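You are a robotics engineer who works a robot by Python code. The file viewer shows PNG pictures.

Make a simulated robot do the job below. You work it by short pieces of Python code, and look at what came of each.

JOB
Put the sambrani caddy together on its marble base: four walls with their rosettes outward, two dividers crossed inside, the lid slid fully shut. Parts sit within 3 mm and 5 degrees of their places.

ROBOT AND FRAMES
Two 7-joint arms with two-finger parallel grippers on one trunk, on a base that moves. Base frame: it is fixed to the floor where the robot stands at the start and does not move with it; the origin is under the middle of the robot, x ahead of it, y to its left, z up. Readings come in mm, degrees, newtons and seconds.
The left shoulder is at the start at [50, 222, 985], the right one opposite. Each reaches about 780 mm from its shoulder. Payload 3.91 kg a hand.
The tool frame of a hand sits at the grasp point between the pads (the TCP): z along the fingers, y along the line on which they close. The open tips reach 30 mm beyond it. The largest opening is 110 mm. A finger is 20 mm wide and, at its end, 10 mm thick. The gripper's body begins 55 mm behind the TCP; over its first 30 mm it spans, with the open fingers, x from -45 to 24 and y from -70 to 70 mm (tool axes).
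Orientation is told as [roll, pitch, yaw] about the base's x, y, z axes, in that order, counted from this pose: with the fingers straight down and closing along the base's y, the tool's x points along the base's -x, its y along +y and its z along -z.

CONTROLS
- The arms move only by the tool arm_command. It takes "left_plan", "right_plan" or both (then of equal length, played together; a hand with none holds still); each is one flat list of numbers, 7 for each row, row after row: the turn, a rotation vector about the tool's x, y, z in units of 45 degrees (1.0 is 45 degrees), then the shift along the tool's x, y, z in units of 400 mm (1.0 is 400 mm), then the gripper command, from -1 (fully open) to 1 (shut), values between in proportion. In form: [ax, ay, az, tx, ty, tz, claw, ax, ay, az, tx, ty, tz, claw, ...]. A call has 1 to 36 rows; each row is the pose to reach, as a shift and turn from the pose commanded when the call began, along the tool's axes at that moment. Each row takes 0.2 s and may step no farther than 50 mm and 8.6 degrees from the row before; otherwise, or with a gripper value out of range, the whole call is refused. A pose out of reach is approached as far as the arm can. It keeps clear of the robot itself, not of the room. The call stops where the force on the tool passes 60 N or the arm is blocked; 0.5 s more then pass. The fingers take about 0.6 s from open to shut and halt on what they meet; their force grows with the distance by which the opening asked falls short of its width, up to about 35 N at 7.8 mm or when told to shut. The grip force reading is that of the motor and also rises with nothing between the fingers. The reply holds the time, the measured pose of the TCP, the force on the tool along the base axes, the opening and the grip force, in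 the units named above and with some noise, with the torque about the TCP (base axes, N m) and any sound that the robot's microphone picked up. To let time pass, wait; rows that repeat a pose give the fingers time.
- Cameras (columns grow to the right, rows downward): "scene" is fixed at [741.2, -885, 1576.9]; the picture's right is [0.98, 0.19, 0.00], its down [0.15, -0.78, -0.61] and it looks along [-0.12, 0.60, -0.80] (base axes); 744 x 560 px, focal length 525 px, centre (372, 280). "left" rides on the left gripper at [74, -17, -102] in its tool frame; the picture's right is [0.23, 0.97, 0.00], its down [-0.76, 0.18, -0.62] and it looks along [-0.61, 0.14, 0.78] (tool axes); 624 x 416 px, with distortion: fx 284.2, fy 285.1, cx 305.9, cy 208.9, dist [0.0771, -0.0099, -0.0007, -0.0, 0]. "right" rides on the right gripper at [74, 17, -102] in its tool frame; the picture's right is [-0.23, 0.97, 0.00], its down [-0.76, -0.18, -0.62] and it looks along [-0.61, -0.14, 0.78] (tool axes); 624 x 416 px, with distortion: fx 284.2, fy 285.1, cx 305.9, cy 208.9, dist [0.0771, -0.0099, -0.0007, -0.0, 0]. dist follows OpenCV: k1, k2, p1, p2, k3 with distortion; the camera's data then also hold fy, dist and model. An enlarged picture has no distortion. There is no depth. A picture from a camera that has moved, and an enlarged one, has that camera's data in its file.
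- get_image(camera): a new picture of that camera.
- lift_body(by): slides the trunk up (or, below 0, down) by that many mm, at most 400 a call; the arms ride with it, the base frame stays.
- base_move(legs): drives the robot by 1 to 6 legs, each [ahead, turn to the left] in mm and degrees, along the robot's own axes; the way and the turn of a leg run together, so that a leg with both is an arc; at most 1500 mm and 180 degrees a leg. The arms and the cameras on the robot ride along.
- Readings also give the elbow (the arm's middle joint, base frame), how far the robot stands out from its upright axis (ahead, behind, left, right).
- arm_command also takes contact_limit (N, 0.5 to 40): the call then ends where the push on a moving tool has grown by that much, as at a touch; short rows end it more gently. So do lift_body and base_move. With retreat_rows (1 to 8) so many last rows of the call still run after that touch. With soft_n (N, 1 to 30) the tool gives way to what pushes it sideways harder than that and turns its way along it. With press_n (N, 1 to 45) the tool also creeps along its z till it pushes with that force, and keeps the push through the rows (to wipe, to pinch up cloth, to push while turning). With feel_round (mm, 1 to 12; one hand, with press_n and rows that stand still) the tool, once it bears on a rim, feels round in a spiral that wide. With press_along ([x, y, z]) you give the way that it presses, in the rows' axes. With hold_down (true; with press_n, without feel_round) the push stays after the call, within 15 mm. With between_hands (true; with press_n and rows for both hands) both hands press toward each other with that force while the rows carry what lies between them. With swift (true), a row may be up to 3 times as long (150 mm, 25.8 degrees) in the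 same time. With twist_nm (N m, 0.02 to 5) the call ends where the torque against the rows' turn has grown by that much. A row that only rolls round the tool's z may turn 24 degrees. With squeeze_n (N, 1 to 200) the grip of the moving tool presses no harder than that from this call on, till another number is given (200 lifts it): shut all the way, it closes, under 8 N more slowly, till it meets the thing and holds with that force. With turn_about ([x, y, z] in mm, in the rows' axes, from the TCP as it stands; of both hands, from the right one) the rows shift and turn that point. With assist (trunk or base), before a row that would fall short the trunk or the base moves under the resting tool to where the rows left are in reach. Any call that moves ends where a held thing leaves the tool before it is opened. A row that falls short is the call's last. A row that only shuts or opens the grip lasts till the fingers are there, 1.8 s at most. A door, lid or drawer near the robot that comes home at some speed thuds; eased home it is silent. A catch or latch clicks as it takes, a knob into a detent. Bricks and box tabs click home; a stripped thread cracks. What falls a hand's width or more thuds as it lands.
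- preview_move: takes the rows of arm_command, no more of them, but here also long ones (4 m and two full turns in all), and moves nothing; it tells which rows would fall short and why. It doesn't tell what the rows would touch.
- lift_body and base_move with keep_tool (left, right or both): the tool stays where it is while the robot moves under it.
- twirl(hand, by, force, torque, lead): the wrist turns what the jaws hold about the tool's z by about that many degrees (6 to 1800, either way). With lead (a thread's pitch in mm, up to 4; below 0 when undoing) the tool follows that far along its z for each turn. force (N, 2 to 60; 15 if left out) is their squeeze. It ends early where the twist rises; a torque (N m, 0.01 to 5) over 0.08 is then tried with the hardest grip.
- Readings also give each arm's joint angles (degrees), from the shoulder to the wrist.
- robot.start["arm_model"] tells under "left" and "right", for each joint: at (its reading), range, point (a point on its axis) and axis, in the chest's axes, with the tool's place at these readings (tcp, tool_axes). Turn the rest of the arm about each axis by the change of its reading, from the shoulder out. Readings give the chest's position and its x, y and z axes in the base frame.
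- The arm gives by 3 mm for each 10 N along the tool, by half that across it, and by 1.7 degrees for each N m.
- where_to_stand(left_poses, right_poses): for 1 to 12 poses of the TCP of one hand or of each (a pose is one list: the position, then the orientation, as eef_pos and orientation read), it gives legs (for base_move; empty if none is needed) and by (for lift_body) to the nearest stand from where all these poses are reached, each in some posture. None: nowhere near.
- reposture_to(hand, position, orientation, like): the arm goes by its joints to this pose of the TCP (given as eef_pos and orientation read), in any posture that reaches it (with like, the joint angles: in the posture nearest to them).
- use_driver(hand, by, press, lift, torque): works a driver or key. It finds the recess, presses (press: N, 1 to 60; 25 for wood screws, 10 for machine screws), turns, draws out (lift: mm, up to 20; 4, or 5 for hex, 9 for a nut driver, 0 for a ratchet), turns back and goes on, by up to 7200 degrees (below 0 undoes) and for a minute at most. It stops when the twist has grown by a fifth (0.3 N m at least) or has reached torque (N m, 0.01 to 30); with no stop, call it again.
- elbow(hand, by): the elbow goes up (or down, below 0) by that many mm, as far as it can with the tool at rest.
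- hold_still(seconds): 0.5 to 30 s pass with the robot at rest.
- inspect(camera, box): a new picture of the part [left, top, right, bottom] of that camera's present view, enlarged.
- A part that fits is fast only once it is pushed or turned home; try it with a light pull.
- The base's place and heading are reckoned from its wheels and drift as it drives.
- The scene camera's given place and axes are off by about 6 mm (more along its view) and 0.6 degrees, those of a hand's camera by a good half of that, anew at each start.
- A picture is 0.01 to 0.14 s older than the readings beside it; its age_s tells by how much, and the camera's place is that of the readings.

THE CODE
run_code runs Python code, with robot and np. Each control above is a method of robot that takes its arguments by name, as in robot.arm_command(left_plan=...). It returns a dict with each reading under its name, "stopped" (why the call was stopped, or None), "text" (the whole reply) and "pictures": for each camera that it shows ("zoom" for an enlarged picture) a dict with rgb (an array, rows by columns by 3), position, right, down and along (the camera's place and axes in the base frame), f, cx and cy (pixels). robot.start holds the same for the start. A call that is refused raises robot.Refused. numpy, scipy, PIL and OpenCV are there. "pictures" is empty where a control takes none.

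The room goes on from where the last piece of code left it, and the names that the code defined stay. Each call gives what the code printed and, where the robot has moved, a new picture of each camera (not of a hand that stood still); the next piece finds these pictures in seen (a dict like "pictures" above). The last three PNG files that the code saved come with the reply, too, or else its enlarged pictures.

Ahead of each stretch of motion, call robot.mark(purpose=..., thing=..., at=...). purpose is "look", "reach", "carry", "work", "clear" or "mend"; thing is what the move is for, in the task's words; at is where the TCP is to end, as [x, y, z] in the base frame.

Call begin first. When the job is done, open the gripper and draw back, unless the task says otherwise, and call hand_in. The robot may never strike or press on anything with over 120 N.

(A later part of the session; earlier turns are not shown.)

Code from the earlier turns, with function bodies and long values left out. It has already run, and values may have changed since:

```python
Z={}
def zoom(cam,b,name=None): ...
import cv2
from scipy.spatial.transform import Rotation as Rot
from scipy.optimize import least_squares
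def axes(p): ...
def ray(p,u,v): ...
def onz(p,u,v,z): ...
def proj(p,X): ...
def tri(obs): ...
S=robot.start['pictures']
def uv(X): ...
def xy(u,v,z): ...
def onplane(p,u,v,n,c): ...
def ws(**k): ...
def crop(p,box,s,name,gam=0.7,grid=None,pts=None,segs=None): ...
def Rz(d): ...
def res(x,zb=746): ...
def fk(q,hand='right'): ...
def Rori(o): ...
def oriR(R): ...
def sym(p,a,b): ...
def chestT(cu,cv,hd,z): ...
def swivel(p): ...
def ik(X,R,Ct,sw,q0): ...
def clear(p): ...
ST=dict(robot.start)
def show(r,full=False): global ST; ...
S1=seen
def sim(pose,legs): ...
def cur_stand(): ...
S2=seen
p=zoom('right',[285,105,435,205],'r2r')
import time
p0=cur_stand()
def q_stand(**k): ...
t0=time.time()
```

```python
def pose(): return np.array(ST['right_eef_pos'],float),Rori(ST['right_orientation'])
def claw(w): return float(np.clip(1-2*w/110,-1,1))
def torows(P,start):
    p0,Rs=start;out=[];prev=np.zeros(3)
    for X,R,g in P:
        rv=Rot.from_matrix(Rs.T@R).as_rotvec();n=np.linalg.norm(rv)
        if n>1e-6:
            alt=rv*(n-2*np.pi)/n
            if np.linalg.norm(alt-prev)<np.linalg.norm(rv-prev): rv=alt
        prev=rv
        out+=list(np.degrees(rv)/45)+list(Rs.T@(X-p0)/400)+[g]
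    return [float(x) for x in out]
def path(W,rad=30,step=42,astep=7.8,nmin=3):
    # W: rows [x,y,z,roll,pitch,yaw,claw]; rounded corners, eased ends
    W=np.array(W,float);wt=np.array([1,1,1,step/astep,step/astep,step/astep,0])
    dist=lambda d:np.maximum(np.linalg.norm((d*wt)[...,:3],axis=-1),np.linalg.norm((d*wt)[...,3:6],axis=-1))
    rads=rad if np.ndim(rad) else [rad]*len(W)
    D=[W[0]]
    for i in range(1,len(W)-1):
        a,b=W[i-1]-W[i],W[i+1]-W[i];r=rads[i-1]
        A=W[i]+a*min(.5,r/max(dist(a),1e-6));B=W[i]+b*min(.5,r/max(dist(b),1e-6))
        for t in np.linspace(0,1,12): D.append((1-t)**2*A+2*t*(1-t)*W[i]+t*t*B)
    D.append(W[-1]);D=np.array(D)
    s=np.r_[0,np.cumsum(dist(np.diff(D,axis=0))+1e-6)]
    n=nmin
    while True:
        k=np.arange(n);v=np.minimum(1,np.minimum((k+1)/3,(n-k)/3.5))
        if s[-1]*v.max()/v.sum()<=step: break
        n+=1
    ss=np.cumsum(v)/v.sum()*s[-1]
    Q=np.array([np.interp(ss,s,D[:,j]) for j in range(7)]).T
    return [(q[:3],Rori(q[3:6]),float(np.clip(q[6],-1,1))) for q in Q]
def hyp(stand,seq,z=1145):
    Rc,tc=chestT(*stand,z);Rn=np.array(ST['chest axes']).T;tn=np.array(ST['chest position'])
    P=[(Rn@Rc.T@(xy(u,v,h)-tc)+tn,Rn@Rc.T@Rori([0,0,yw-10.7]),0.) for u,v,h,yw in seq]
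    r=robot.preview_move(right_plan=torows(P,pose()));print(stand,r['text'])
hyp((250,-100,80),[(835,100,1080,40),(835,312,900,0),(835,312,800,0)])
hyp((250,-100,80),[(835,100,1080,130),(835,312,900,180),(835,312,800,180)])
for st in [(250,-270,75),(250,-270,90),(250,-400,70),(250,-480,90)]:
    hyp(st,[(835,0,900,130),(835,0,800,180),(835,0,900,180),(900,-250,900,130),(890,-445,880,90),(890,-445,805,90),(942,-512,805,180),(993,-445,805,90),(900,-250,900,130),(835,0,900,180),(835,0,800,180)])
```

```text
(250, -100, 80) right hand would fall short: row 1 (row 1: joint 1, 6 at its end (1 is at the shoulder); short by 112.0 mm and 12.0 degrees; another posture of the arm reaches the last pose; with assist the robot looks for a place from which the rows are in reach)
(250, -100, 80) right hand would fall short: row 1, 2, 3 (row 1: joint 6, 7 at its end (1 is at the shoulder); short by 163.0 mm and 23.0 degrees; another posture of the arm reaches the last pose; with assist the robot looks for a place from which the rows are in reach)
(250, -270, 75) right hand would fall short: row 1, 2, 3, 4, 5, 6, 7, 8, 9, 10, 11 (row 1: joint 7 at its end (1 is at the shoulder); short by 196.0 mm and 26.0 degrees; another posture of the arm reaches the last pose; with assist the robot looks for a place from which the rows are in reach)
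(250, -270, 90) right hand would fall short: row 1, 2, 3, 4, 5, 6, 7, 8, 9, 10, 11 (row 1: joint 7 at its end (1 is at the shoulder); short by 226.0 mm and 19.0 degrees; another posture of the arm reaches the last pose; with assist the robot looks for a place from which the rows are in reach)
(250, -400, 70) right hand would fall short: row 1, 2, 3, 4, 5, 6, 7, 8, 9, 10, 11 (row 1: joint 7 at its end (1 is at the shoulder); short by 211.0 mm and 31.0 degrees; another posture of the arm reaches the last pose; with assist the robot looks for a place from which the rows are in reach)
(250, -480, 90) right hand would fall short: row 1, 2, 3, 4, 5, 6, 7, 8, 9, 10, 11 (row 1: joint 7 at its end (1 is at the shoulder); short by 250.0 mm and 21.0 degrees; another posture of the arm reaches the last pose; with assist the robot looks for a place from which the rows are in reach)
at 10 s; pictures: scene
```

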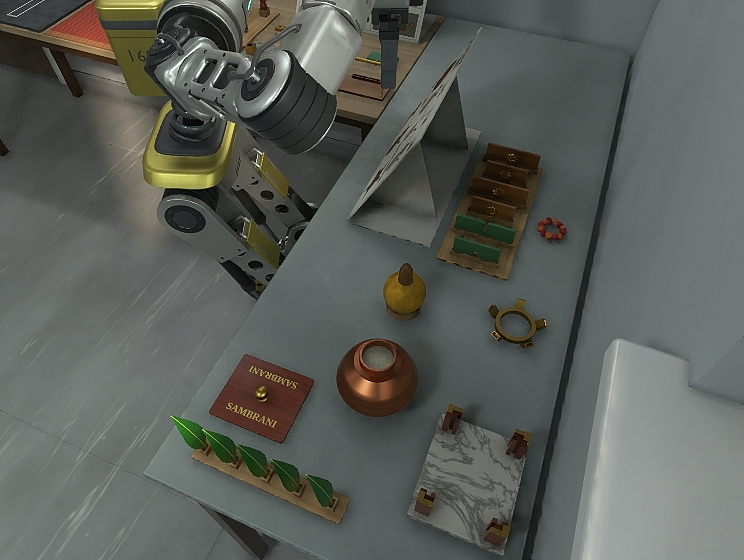

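```python
hyp((250,-100,80),[(835,200,1020,20),(835,312,900,0),(835,312,800,0)])
hyp((250,-100,80),[(835,200,1020,-50),(835,312,900,-180),(835,312,800,-180)])
for st in [(250,-270,75),(250,-270,90),(250,-330,60),(250,-400,70),(250,-480,90)]:
    hyp(st,[(800,st[1]+300,950,-50),(835,st[1]+300,800,-180),(835,st[1]+300,900,-180),(900,-250,900,-130),(890,-445,880,-90),(890,-445,805,-90),(942,-512,805,-180),(993,-445,805,-90),(900,-250,900,-130),(835,st[1]+300,900,-180),(835,st[1]+300,800,-180)])
```

```text
(250, -100, 80) every row is in reach
(250, -100, 80) every row is in reach
(250, -270, 75) every row is in reach
(250, -270, 90) every row is in reach
(250, -330, 60) every row is in reach
(250, -400, 70) every row is in reach
(250, -480, 90) every row is in reach
at 10 s; pictures: scene
```

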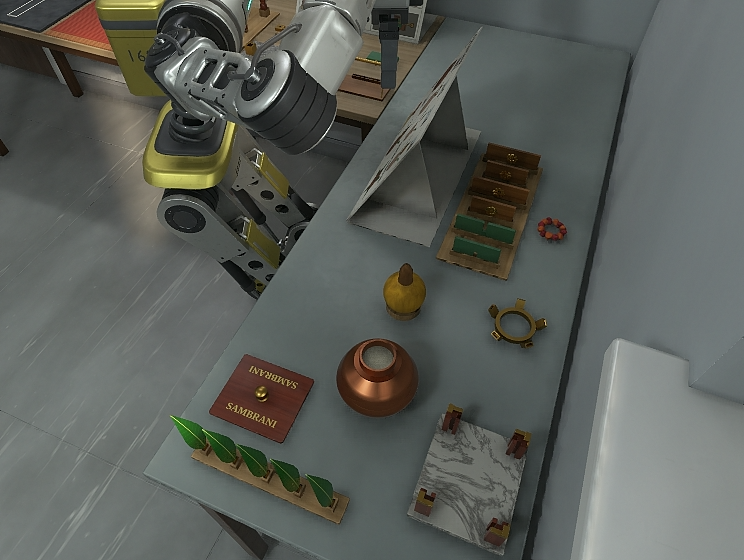

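```python
p0=cur_stand();goal=np.array([238,-305,89.2])
def mk(x): return [[-48,8],[0,x[0]],[x[1],x[2]]]
s=least_squares(lambda x:sim(p0,mk(x))-goal,[75,-300,-14]);legs=mk(s.x);print(legs)
q=p0
for L,a in legs:
    for f in (.25,.5,.75,1):
        w=sim(q,[(L*f,a*f)]);h=np.radians(w[2]);print(w,[round(w[0]+x*np.cos(h)+y*np.sin(h)) for x,y in [(155,220),(-140,220),(-140,172)]])
    q=w
robot.mark(purpose='reach',thing='wall',at=list(xy(238,-305,0)+Rz(78.5)@np.array([342,-212,1178])))
r=robot.base_move(legs=[[float(a),float(b)] for a,b in legs]);show(r);print(cur_stand())
```

```text
[[-48, 8], [0, np.float64(73.75622032401854)], [np.float64(-300.60974645556047), np.float64(-14.156220324010981)]]
[237.4   9.2  23.6] [467, 197, 178]
[226.5   4.2  25.6] [461, 195, 175]
[215.7  -1.2  27.6] [455, 194, 171]
[205.2  -7.   29.6] [449, 192, 168]
[205.2  -7.   48. ] [472, 275, 240]
[205.2  -7.   66.5] [469, 351, 307]
[205.2  -7.   84.9] [438, 412, 364]
[205.2  -7.  103.4] [383, 452, 405]
[220.3 -80.6  99.8] [411, 461, 414]
[ 230.8 -155.    96.3] [433, 465, 417]
[ 236.7 -229.9   92.7] [449, 463, 415]
[ 238.  -305.    89.2] [460, 456, 408]
stop: None | t 15.9 pos [ 452.7  -58.1 1179.1] uv [ 455.6   27.  1179.1] ori [0.0, -0.1, 76.7] F [0.9, 0.0, -0.3] M [-0.02, 0.01, 0.0] w 109.9 gf 0.1
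   q [116.0, 51.4, -75.8, 110.0, -60.5, 115.2, -112.6] elb [ 683.6  -98.8 1237.7] base [164.8, -339.5, 76.6] chest [166.8, -343.4, 1144.6]
    stops so far : 1
[ 227.7 -306.5   87.3]
at 16 s; pictures: scene, right, left
```

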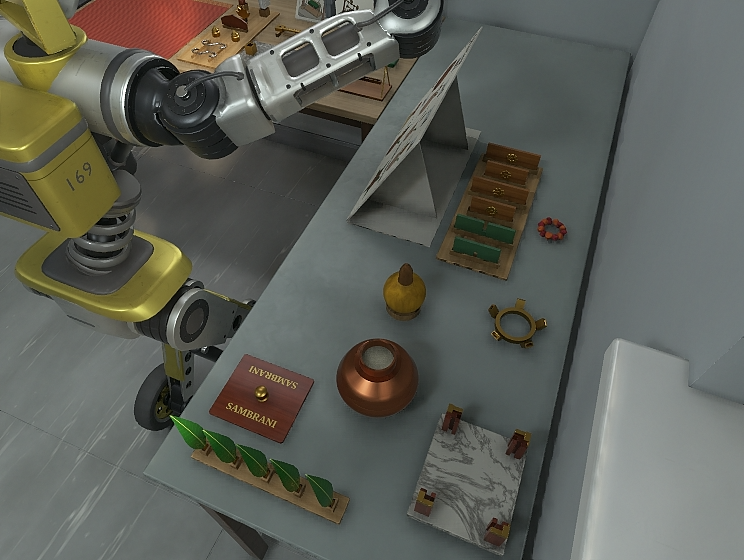

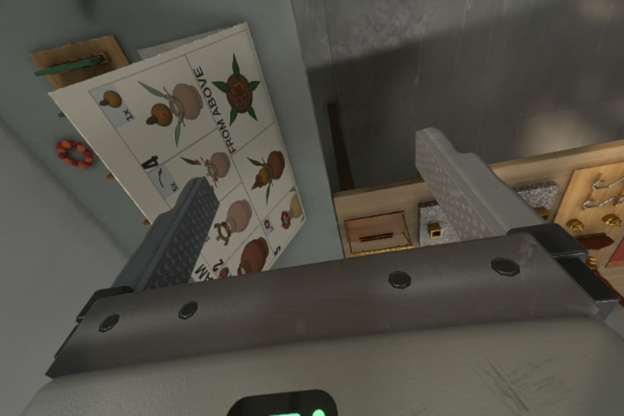

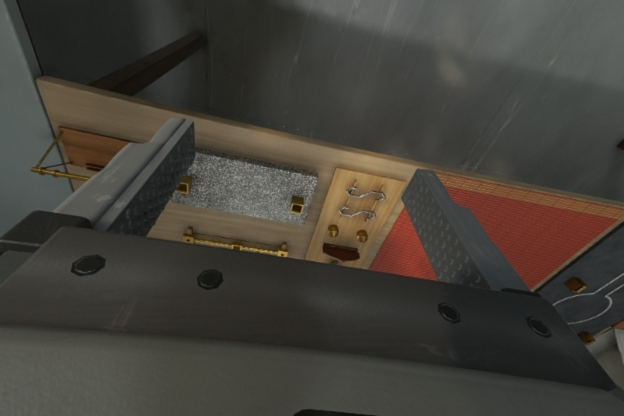

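```python
S3=seen
p=zoom('right',[10,10,280,190],'r3')
LM=dict(cardtop=xy(691.4,2,989.7),card0=xy(541.4,-3.8,732),card1=xy(733.9,-3.1,732),rack0=onz(Z['rack'],166,447,740),rack1=onz(Z['rack'],414,521,740),garl=onz(Z['rack'],572,346,740))
crop(p,(0,0,624,416),2.4,'a.png',0.7,25,pts=proj(p,list(LM.values())))
print(proj(p,list(LM.values())))
print('card top',[(uv(x[0]),x[1]) for x in [tri([(Z['card'],383,293),(Z['r2r'],228,147)])]])
```

```text
[[143.2 254.3]
 [540.7  46.3]
 [301.8 128.2]
 [239.1  93. ]
 [ 70.  152.6]
 [166.6 361.2]]
card top [(array([ 695.8,  -14.1, 1002.6]), [0.1, 0.1])]
at 16 s; pictures: a.png
```

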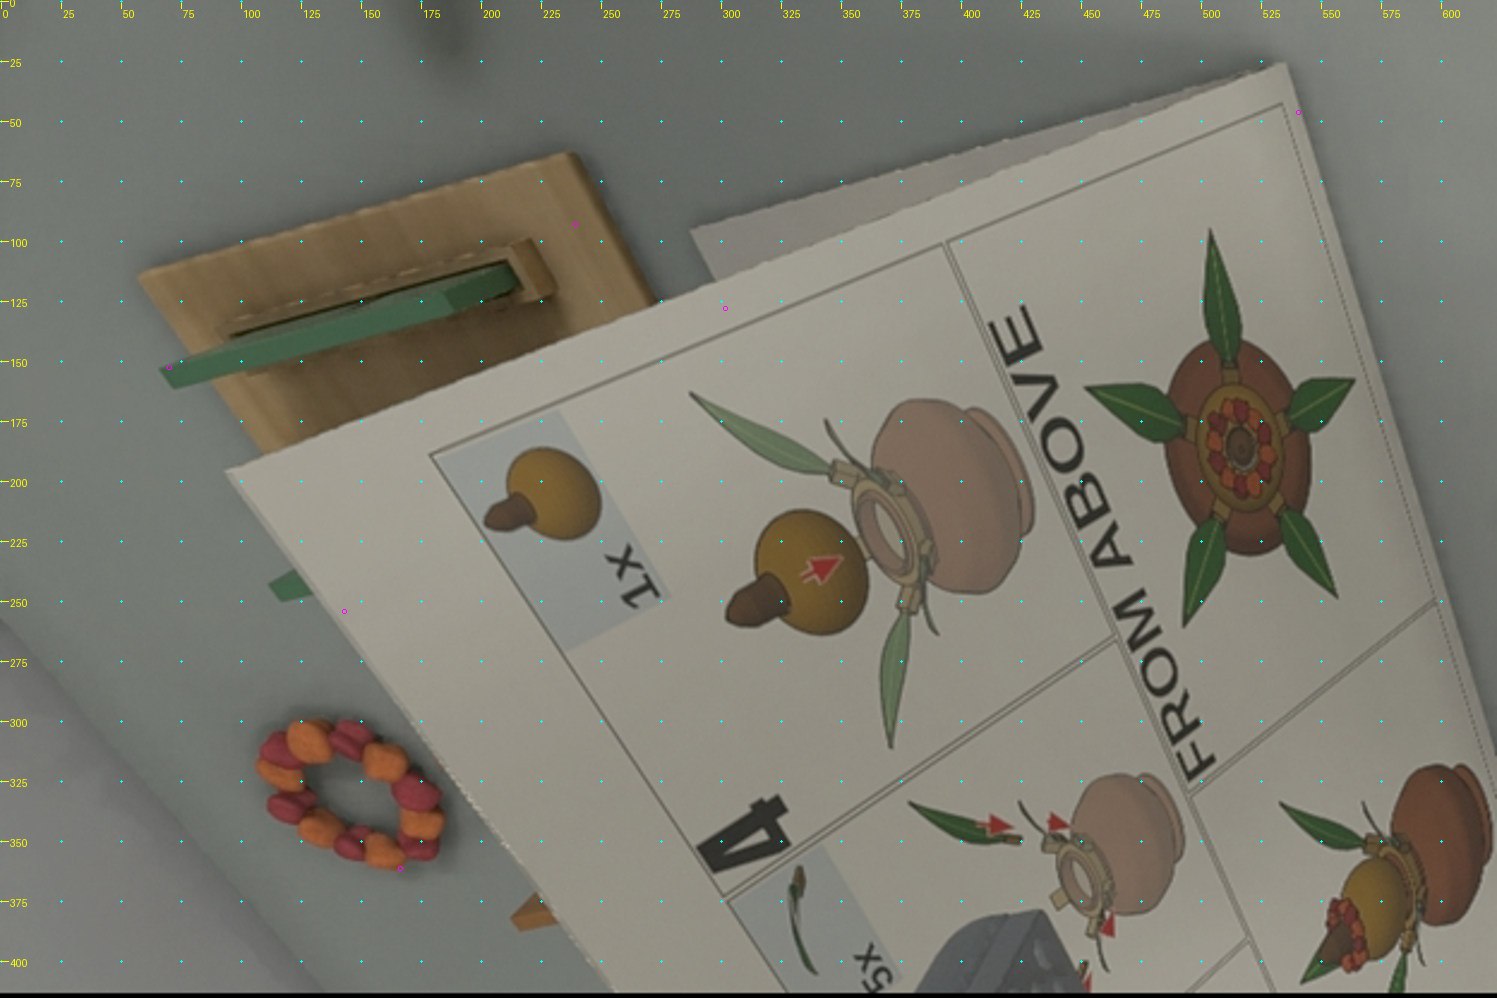

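```python
for Tz in (730,740):
    print(Tz)
    for n,q,dz,sq in [('card0',(535,26),0,(Z['card'],218,474)),('card1',(287,96),0,(Z['card'],404,528)),('rack0',(232,64),8,(Z['rack'],166,447)),('rack1',(56,114),8,(Z['rack'],414,521)),('garl',(145,330),8,(Z['rack'],572,346)),('cardtop',(94,196),265,(Z['card'],383,293))]:
        print(n,uv(onz(Z['r3'],*q,Tz+dz)),uv(onz(*sq,Tz+dz)))
def arm():
    Rc=np.array(ST['chest axes']).T;tc=np.array(ST['chest position']);p=fk(ST['right_joint angles'])[2]
    P=p@Rc.T+tc
    print('   sh',uv(P[1]),'el',uv(P[3]),'wr',uv(P[5]),'swivel %.0f card %.0f'%(swivel(p),clear(P)))
arm()
p=zoom('scene',[130,0,480,180],'arm')
```

```text
730
card0 [540.9 -16.  730. ] [540.6  -2.  730. ]
card1 [732.4 -24.8 730. ] [733.5  -1.4 730. ]
rack0 [752.8 -53.  738. ] [758.5 -34.5 738. ]
rack1 [897.9 -60.6 738. ] [907.7 -34.6 738. ]
garl [965.3 103.2 738. ] [968.1 136.6 738. ]
cardtop [687.8 -25.1 995. ] [693.2  -4.6 995. ]
740
card0 [538.9 -16.5 740. ] [544.7 -10.7 740. ]
card1 [727.  -25.2 740. ] [735.4 -10.  740. ]
rack0 [746.9 -52.9 748. ] [760.1 -42.8 748. ]
rack1 [889.3 -60.4 748. ] [907.5 -43.  748. ]
garl [955.5 100.4 748. ] [967.2 126.3 748. ]
cardtop [ 678.9  -25.8 1005. ] [ 696.7  -17.1 1005. ]
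   sh [ 451.9 -266.6 1144.6] el [ 680.2  -98.5 1237. ] wr [ 455.6   26.3 1368.7] swivel -8 card 263
at 16 s; pictures: 095_zoom.png
```

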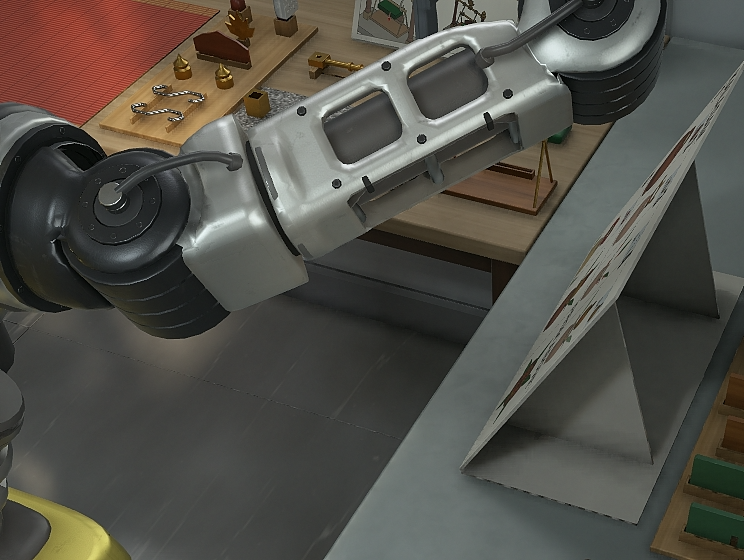

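```python
WO=np.zeros(4) # table frame -> odometry: du,dv,dtheta,dz
def TW(u,v,z,wo=None):
    wo=WO if wo is None else wo
    return Rz(-10.7)@(Rz(wo[2])@np.array([u-850,v+200,z],float)+[850+wo[0],-200+wo[1],wo[3]])
def WT(X,wo=None):
    wo=WO if wo is None else wo
    return Rz(-wo[2])@(Rz(10.7)@np.array(X,float)-[850+wo[0],-200+wo[1],wo[3]])+[850,-200,0]
A=[(540.6,-2),(733.5,-1.4),(758.5,-34.5),(907.7,-34.6),(968,136.6)];B=[(540.9,-16),(732.4,-24.8),(752.8,-53),(897.9,-60.6),(965,103)]
s=least_squares(lambda x:np.concatenate([uv(TW(*a,0,np.r_[x,0]))[:2]-b for a,b in zip(A,B)]),[0,0,0]);WO[:3]=s.x;print(WO,s.fun)
CARD=np.array([[694,v,998] for v in np.arange(-5,425,10)])
YAW=87.;GRIP=-1.
def here():
    global YAW
    X,R=pose();o=oriR(Rz(10.7-WO[2])@R)
    o[2]=YAW+(o[2]-YAW+180)%360-180;YAW=o[2]
    return np.r_[WT(X),o,GRIP]
def arm():
    Rc=np.array(ST['chest axes']).T;tc=np.array(ST['chest position']);p=fk(ST['right_joint angles'])[2]
    P=np.array([WT(x) for x in p@Rc.T+tc])
    print('   tcp',here(),'sh',P[1],'el',P[3],'wr',P[5],'swivel %.0f card %.0f'%(swivel(p),clear(P)))
def plan(wps,**k):
    # wps: (u,v,z,yaw,claw) in the table frame
    W=[here()]+[[w[0],w[1],w[2],0,0,w[3],w[4]] if len(w)==5 else list(w) for w in wps]
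    P=[(TW(*X),Rz(WO[2]-10.7)@R,g) for X,R,g in path(W,**k)]
    return torows(P,pose()),W[-1]
def go(wps,purpose,thing,kw={},dry=False,**k):
    global YAW,GRIP
    rows,end=plan(wps,**k)
    pv=robot.preview_move(right_plan=rows)['text']
    if dry or 'every row' not in pv: print(len(rows)//7,'rows; NOT MOVED:',pv);return None
    robot.mark(purpose=purpose,thing=thing,at=[float(x) for x in TW(*end[:3])])
    r=robot.arm_command(right_plan=rows,**kw);YAW=end[5];GRIP=end[6];show(r);arm();return r
arm()
r=go([(680,-110,1070,35,-0.2),(835,-70,905,0,claw(40))],'reach','wall',rad=120)
```

```text
[-12.1 -25.6  -2.2   0. ] [-4.6  0.2 -3.3  2.2  0.  -3.7  4.  -1.9  3.8  3.2]
   tcp [ 458.3   37.6 1179.1   -0.    -0.1   89.6   -1. ] sh [ 465.9 -255.9 1144.6] el [ 687.6  -79.1 1237. ] wr [ 458.3   36.9 1368.7] swivel -8 card 249
15 rows; NOT MOVED: right hand would fall short: row 6, 7, 8, 9, 10, 11, 12, 13, 14, 15 (row 6: joint 1, 6 at its end (1 is at the shoulder); short by 28.0 mm and 5.0 degrees; another posture of the arm reaches the last pose; with assist the robot looks for a place from which the rows are in reach)
at 16 s; pictures: scene
```

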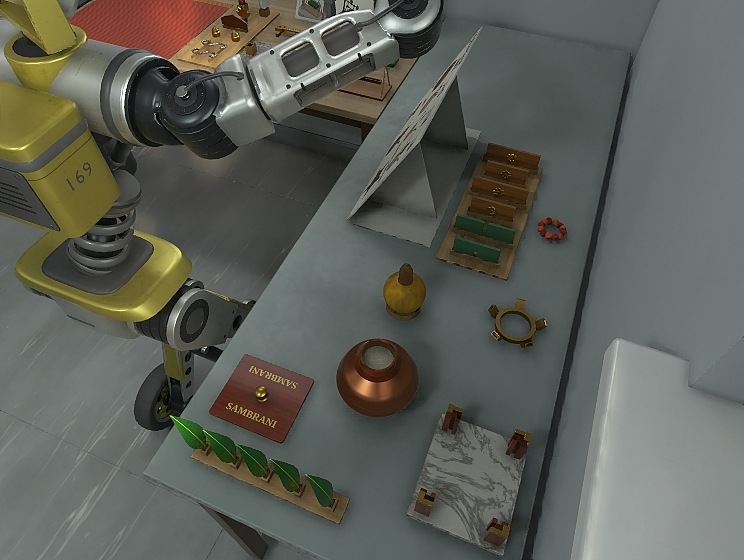

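```python
r=go([(690,30,1130,45,-0.4),(835,-40,1040,10,0.1),(840,-50,905,0,claw(40))],'reach','wall',rad=100)
```

```text
16 rows; NOT MOVED: right hand would fall short: row 8, 9, 10, 11, 12, 13, 14, 15, 16 (row 8: joint 1, 6 at its end (1 is at the shoulder); short by 20.0 mm and 4.0 degrees; another posture of the arm reaches the last pose; with assist the robot looks for a place from which the rows are in reach)
at 16 s; pictures: scene
```

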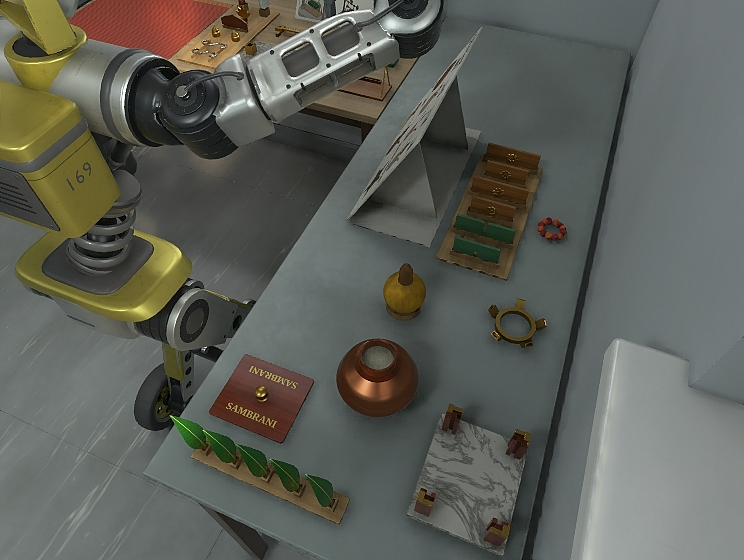

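```python
r=go([(540,-50,990,65,-0.5),(690,-110,950,35,0),(840,-70,905,0,claw(40))],'reach','wall',rad=90)
```

```text
stop: None | t 19.5 pos [ 799.7 -250.4  905.7] uv [832.3 -97.6 905.7] ori [0.0, 0.0, -13.0] F [0.4, -0.1, -0.2] M [-0.02, -0.01, -0.03] w 40.0 gf 0.0
   q [105.0, 111.4, -108.5, 96.5, -95.9, 86.1, -104.3] elb [ 734.2 -367.4 1114. ] base [164.7, -340.0, 76.6] chest [166.7, -344.5, 1146.0]
    right joints allow a turn about the tool's z of : [270.0, -60.0]
    stops so far : 1
   tcp [839.5 -72.3 905.7   0.    0.   -0.1   0.3] sh [ 466.1 -257.  1146. ] el [ 749.5 -345.1 1116.3] wr [ 839.3  -71.6 1095. ] swivel -1 card 187
at 19 s; pictures: scene, right
```

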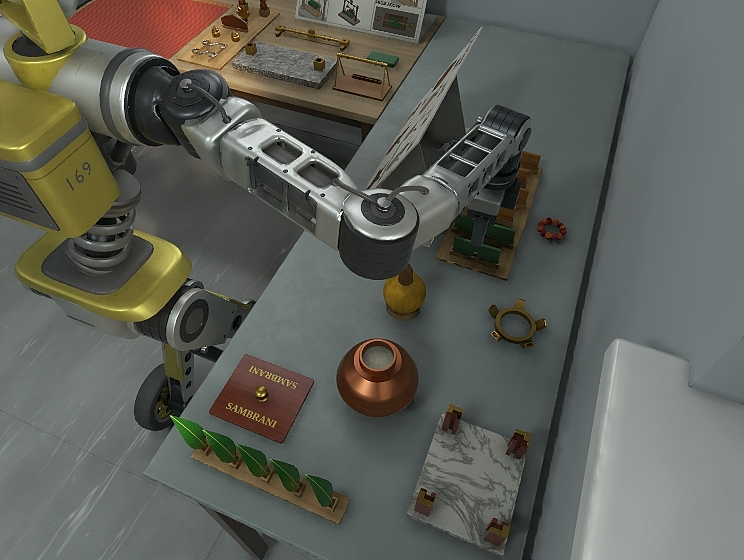

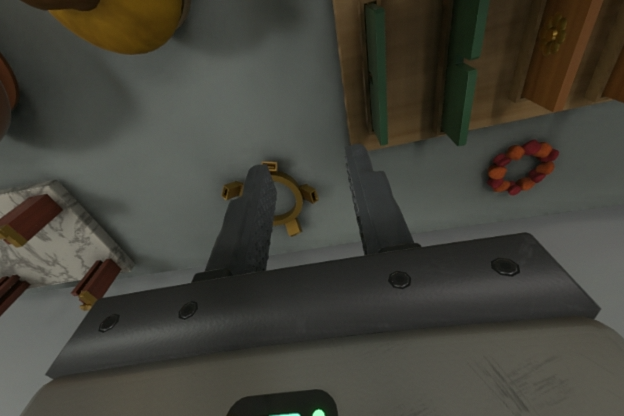

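```python
np.set_printoptions(precision=2,suppress=True)
t0=time.time();ps=[zoom('right',[320,0,528,139]) for i in range(6)];print(time.time()-t0)
g0=cv2.cvtColor(ps[0]['rgb'],cv2.COLOR_RGB2GRAY).astype(np.float32)
for p in ps:
    print(p['position'],np.array(p['along'])*1000,p['f'],p['cx'],p['cy'],cv2.phaseCorrelate(g0,cv2.cvtColor(p['rgb'],cv2.COLOR_RGB2GRAY).astype(np.float32)))
r=robot.inspect(camera='scene',box=[420,90,560,270]);print(r['text'])
crop(r['pictures']['zoom'],(0,0,744,560),1.5,'a.png')
crop(ps[0],(0,0,624,416),2,'b.png',grid=50)
```

```text
4.846537351608276
[ 732.5 -214.8 1005.3] [ 559.1 -273.8 -782.6] 877.1 -37.4 619.4 ((0.49999999999994316, -2.842170943040401e-14), 1.0000000478199487)
[ 732.5 -214.8 1005.3] [ 559.1 -273.8 -782.6] 877.1 -37.4 619.4 ((0.5039240797867706, 0.011741045664251715), 0.9163863202130353)
[ 732.5 -214.8 1005.3] [ 559.1 -273.8 -782.6] 877.1 -37.4 619.4 ((0.4973999436625718, 0.009732049855131208), 0.9164613555908203)
[ 732.5 -214.8 1005.3] [ 559.1 -273.8 -782.6] 877.1 -37.4 619.4 ((0.5016738760964472, 0.01822778213715992), 0.9154778899016204)
[ 732.5 -214.8 1005.3] [ 559.1 -273.8 -782.6] 877.1 -37.4 619.4 ((0.5022912074849728, 0.015241385479413339), 0.9135905689380787)
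[ 732.5 -214.8 1005.3] [ 559.1 -273.8 -782.6] 877.1 -37.4 619.4 ((0.49124221388649403, 0.00262551042047221), 0.9110041551378039)
3.11 times; it has an f, cx and cy of its own
at 19 s; pictures: a.png, b.png
```

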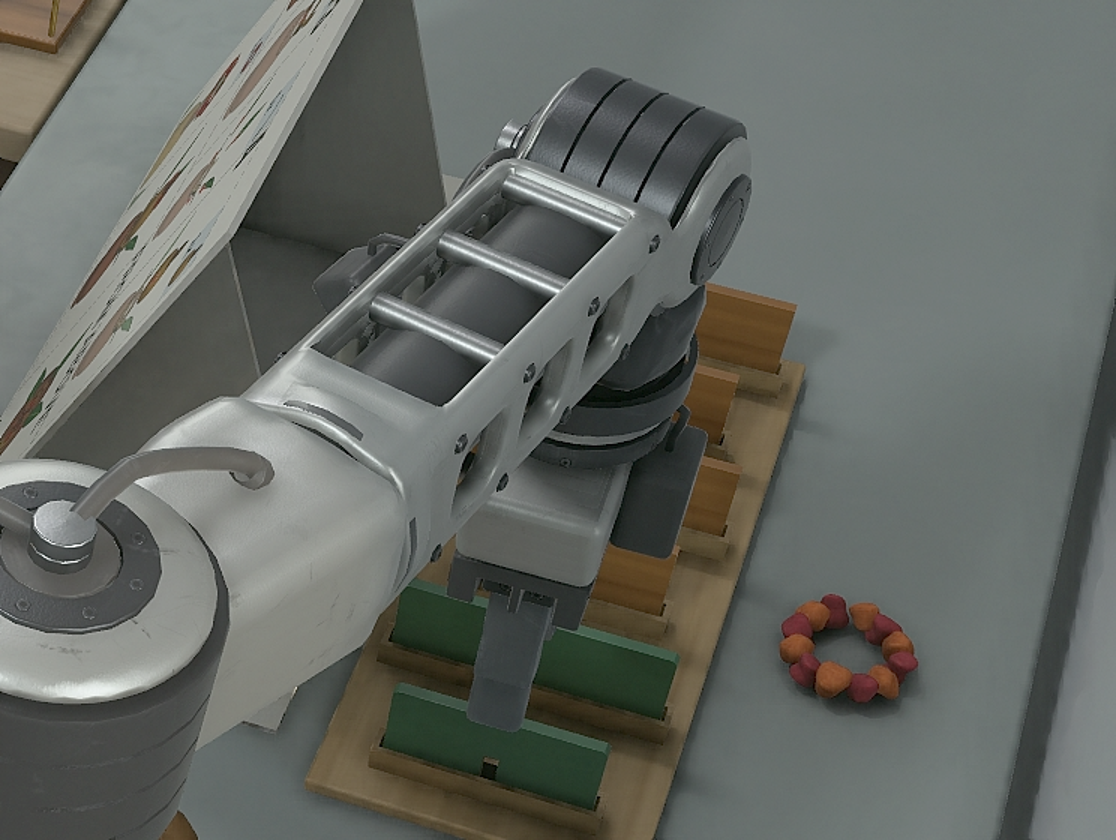

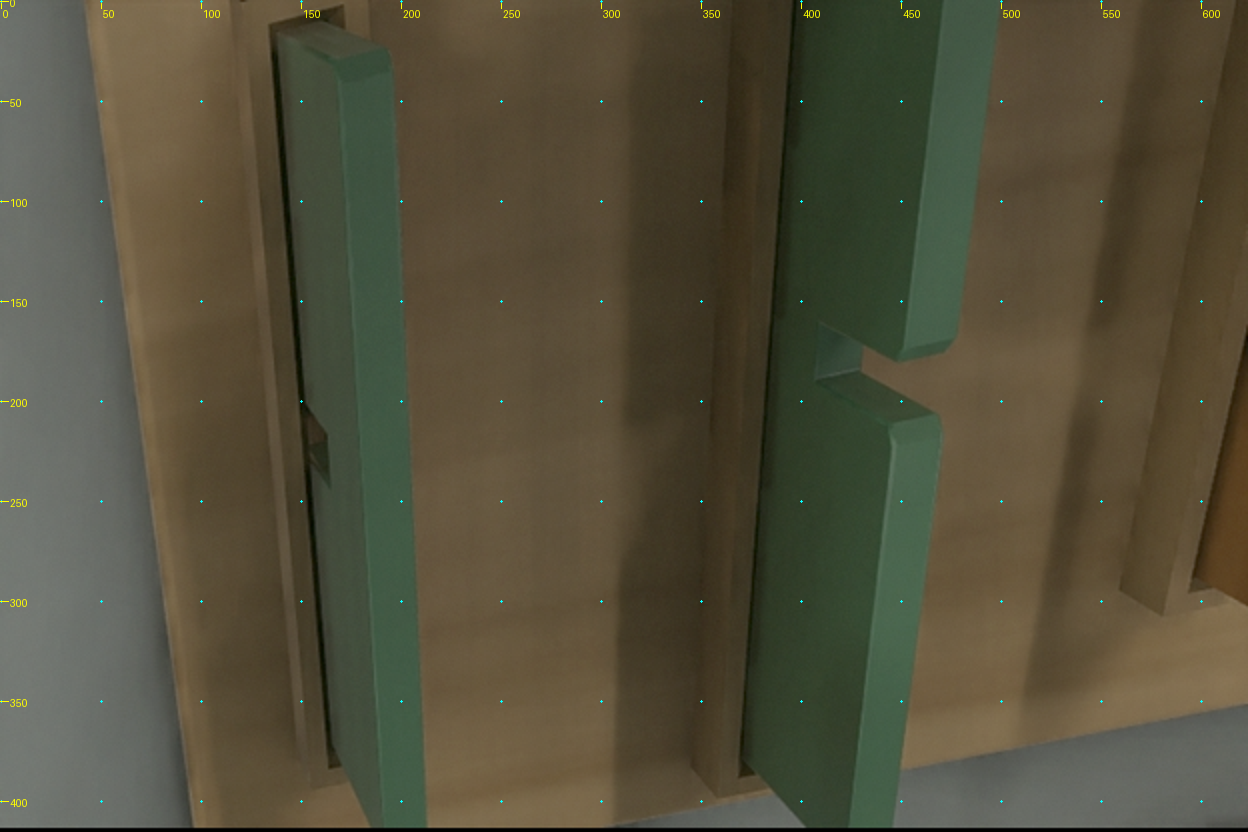

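```python
Z['hand']=r['pictures']['zoom']
print('housing',[uv(onz(Z['hand'],315/1.5,290/1.5,z)) for z in (995,1005,1020)],'tip',uv(onz(Z['hand'],494/1.5,725/1.5,875)))
g=robot.get_image(camera='right');print(g.keys(),g['text'],{k:v for k,v in g['pictures']['right'].items() if k!='rgb'})
print(seen['right']['position'])
def mosaic(cam='right',boxes=None,f=900,win=None):
    if boxes is None: boxes=[[x,y,x+216,y+144] for y in (0,136) for x in (0,136,272,408)]
    tiles=[zoom(cam,b) for b in boxes]
    lo=np.min([[-t['cx']/t['f'],-t['cy']/t['f']] for t in tiles],axis=0);hi=np.max([[(t['rgb'].shape[1]-t['cx'])/t['f'],(t['rgb'].shape[0]-t['cy'])/t['f']] for t in tiles],axis=0)
    cx,cy=np.round(-lo*f);W,H=np.round((hi-lo)*f).astype(int)
    acc=np.zeros((H,W,3));wt=np.zeros((H,W))+1e-6
    for t in tiles:
        s=f/t['f'];M=np.array([[s,0,cx-s*t['cx']],[0,s,cy-s*t['cy']]])
        h,w=t['rgb'].shape[:2];m=np.minimum.outer(np.minimum(np.arange(h),np.arange(h)[::-1]),np.minimum(np.arange(w),np.arange(w)[::-1])).astype(np.float32)
        m=cv2.warpAffine(np.clip(m-2,0,40),M,(W,H));acc+=cv2.warpAffine(t['rgb'].astype(np.float32),M,(W,H),flags=cv2.INTER_CUBIC)*m[...,None];wt+=m
    p={k:tiles[0][k] for k in ('position','right','down','along')};p.update(f=f,cx=cx,cy=cy,rgb=np.clip(acc/wt[...,None],0,255).astype(np.uint8),w=ST['right_gripper_width'],wo=WO.copy())
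    return p
def view(p,name='a.png',s=None,gam=0.65,box=None,**k):
    h,w=p['rgb'].shape[:2];box=box or (0,0,w,h);s=s or min(1500/(box[2]-box[0]),1100/(box[3]-box[1]))
    return crop(p,tuple(int(b) for b in box),s,name,gam,**k)
M={}
M[0]=mosaic();print(M[0]['rgb'].shape);view(M[0],grid=100)
```

```text
housing [array([731.78, -22.26, 995.  ]), array([ 734.55,  -34.46, 1005.  ]), array([ 738.69,  -52.75, 1020.  ])] tip [837.98 -94.88 875.  ]
dict_keys(['stopped', 'text', 'taken', 'pictures']) taken {'position': array([ 732.5, -214.8, 1005.3]), 'right': array([0.44, 0.9 , 0.  ]), 'down': array([ 0.7 , -0.35,  0.62]), 'along': array([ 0.56, -0.27, -0.78]), 'f': 284.2, 'cx': 305.9, 'cy': 208.9, 'fy': 285.1, 'dist': array([ 0.08, -0.01, -0.  , -0.  ,  0.  ]), 'model': 'radial', 'age_s': 0.014}
[ 732.5 -214.8 1005.3]
(860, 1893, 3)
at 19 s; pictures: a.png
```

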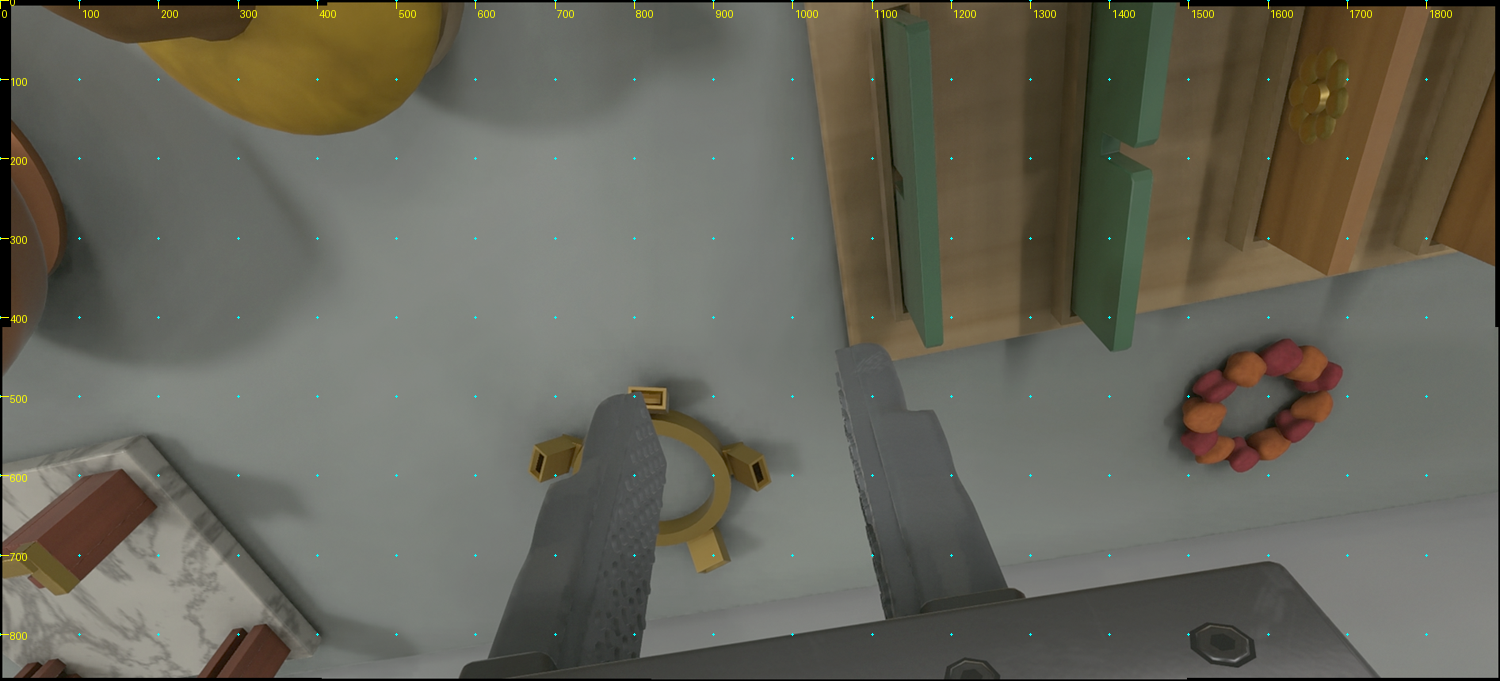

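```python
def camtool(p,X,o):
    R=Rori(o);return R.T@(p['position']-np.array(X)),R.T@axes(p)
for p,X,o in [(S['right'],[343.1,-212.1,1018.6],[-0.1,0,0]),(S1['right'],[342.2,-212.5,1177.8],[-.1,0,0]),(S2['right'],[622.7,-177,1177.4],[0,0,10.9]),(S3['right'],[452.7,-58.1,1179.1],[0,-.1,76.7]),(M[0],ST['right_eef_pos'],ST['right_orientation'])]:
    t,R=camtool(p,X,o);print(t,(R.T*1000).ravel())
print({k:v['position'] for k,v in ST['pictures'].items()})
view(M[0],'a.png',box=(1080,0,1830,470),grid=50)
view(Z['walls'],'b.png',grid=50)
view(Z['div'],'c.png',grid=50)
```

```text
[  73.8    17.42 -102.43] [-225.59  974.22   -0.99 -761.73 -177.02 -623.25 -607.35 -139.85  782.02]
[  73.7    17.12 -101.03] [-226.52  974.     -2.31 -762.72 -178.86 -621.51 -605.76 -139.02  783.41]
[  71.36   18.12 -102.8 ] [-226.35  974.05    0.78 -762.02 -176.58 -623.01 -606.71 -141.61  782.21]
[  74.9    18.53 -100.73] [-227.13  973.86    0.52 -762.5  -177.5  -622.17 -605.81 -141.71  782.88]
[ 73.49  19.57 -99.6 ] [-227.34  973.81   -0.63 -761.98 -178.29 -622.58 -606.39 -141.06  782.56]
{}
at 19 s; pictures: a.png, b.png, c.png
```

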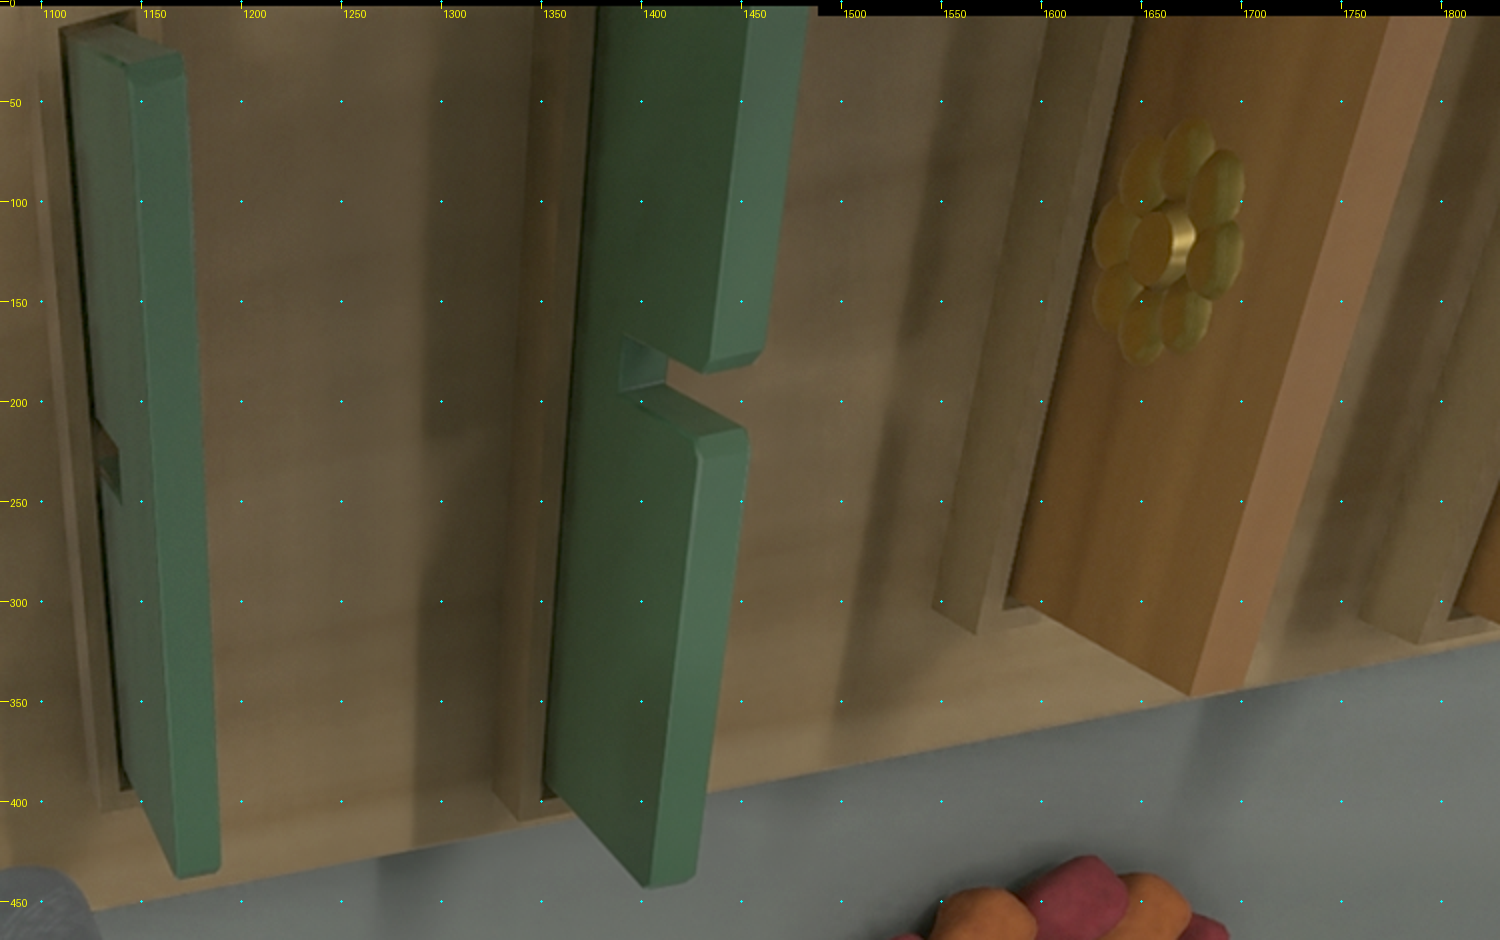

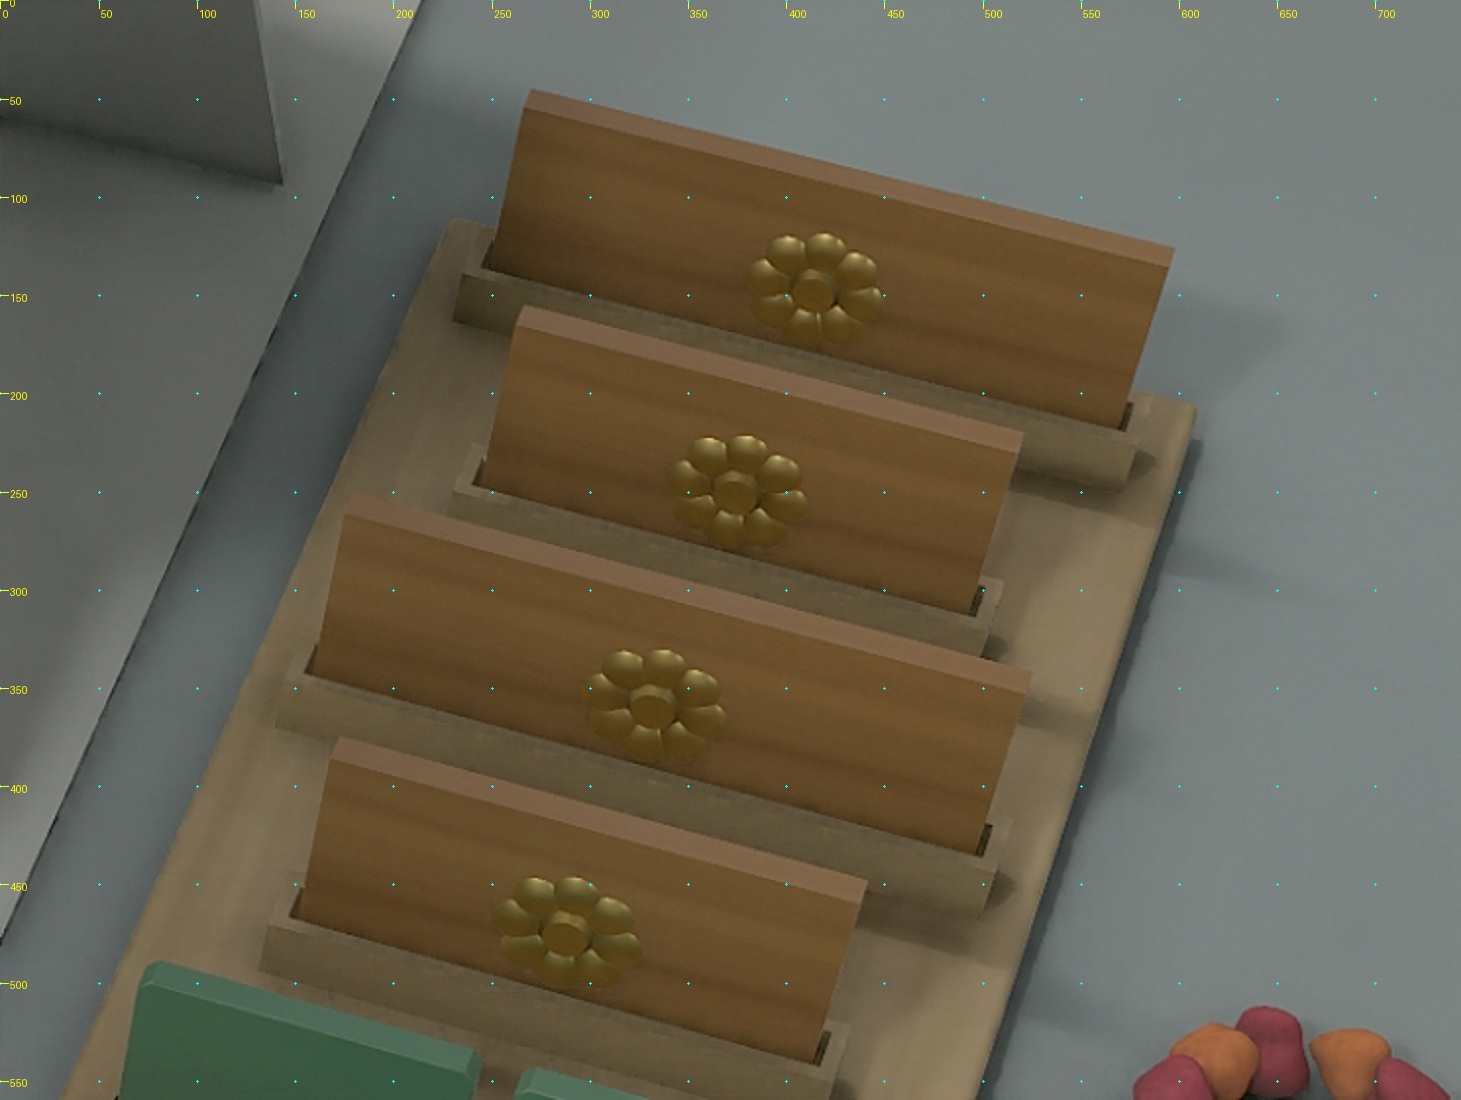

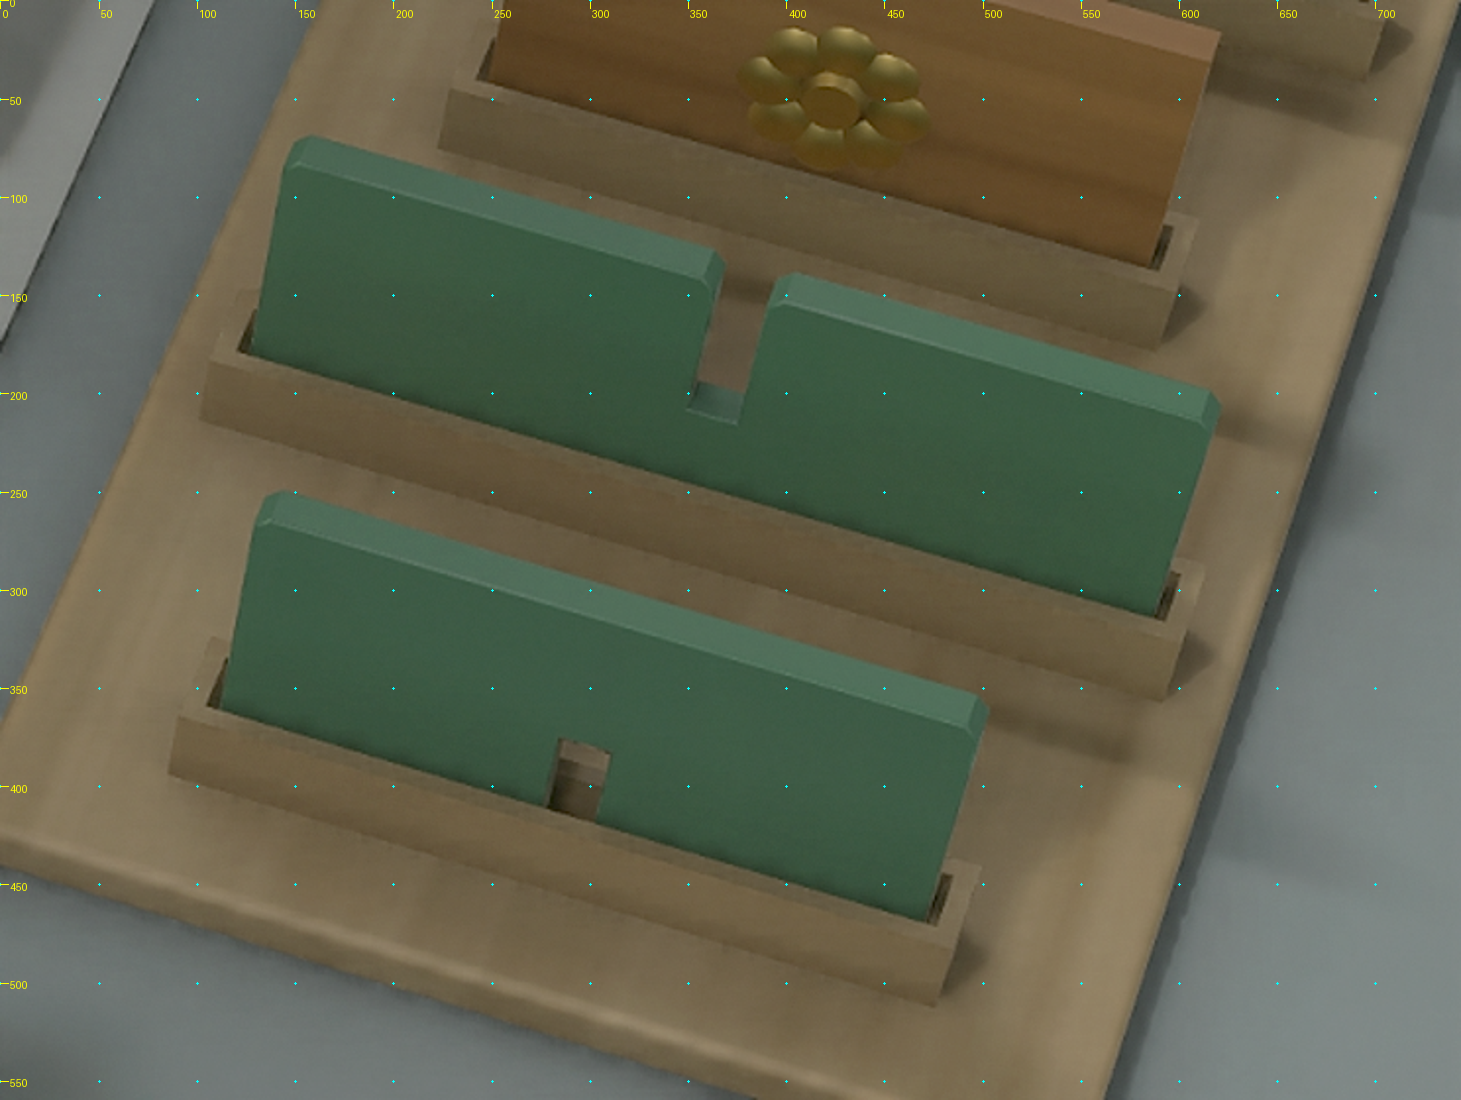

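```python
for i in range(6):
    r=robot.hold_still(seconds=0.5);p=zoom('right',[320,0,528,139])
    print(r['t'],r['right_eef_pos'],r['right_orientation'],r['chest position'],p['position'],np.array(cv2.phaseCorrelate(g0,cv2.cvtColor(p['rgb'],cv2.COLOR_RGB2GRAY).astype(np.float32))[0])-[.5,0],r['right_ft_force'])
show(r)
```

```text
20.0 [799.7, -250.7, 905.7] [0.0, 0.0, -12.9] [166.7, -344.6, 1146.1] [ 732.4 -215.2 1005.2] [ 0.54 -0.4 ] [1.4, 1.5, -0.1]
20.5 [799.6, -250.8, 905.7] [0.0, 0.0, -12.9] [166.7, -344.6, 1146.1] [ 732.3 -215.3 1005.2] [ 0.97 -0.27] [-0.2, 0.5, -0.2]
21.0 [799.7, -250.8, 905.7] [0.0, 0.0, -12.9] [166.7, -344.6, 1146.1] [ 732.4 -215.3 1005.2] [ 0.96 -0.35] [-0.3, -0.7, 0.1]
21.5 [799.7, -250.8, 905.7] [0.0, 0.0, -12.9] [166.7, -344.6, 1146.1] [ 732.4 -215.3 1005.2] [ 0.64 -0.35] [0.8, -0.5, 0.5]
22.0 [799.7, -250.7, 905.7] [0.0, 0.0, -12.9] [166.7, -344.6, 1146.1] [ 732.3 -215.3 1005.2] [ 0.63 -0.31] [0.6, 0.3, -1.0]
22.5 [799.7, -250.7, 905.7] [0.0, 0.0, -12.9] [166.7, -344.6, 1146.1] [ 732.4 -215.3 1005.2] [ 0.57 -0.31] [0.2, 0.3, 0.3]
stop: None | t 22.5 pos [ 799.7 -250.7  905.7] uv [832.34 -97.86 905.7 ] ori [0.0, 0.0, -12.9] F [0.2, 0.3, 0.3] M [0.0, 0.02, -0.01] w 40.0 gf 0.2
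   q [104.9, 111.5, -108.5, 96.5, -96.0, 86.1, -104.4] elb [ 734.17 -367.38 1114.  ] base [164.7, -340.0, 76.6] chest [166.7, -344.6, 1146.1]
    left_mean force : [-0.02, 0.11, -0.12]
    right_mean force : [-0.38, 0.1, 0.05]
    stops so far : 1
at 23 s; pictures: scene, 126_zoom.png, 128_zoom.png, 130_zoom.png
```

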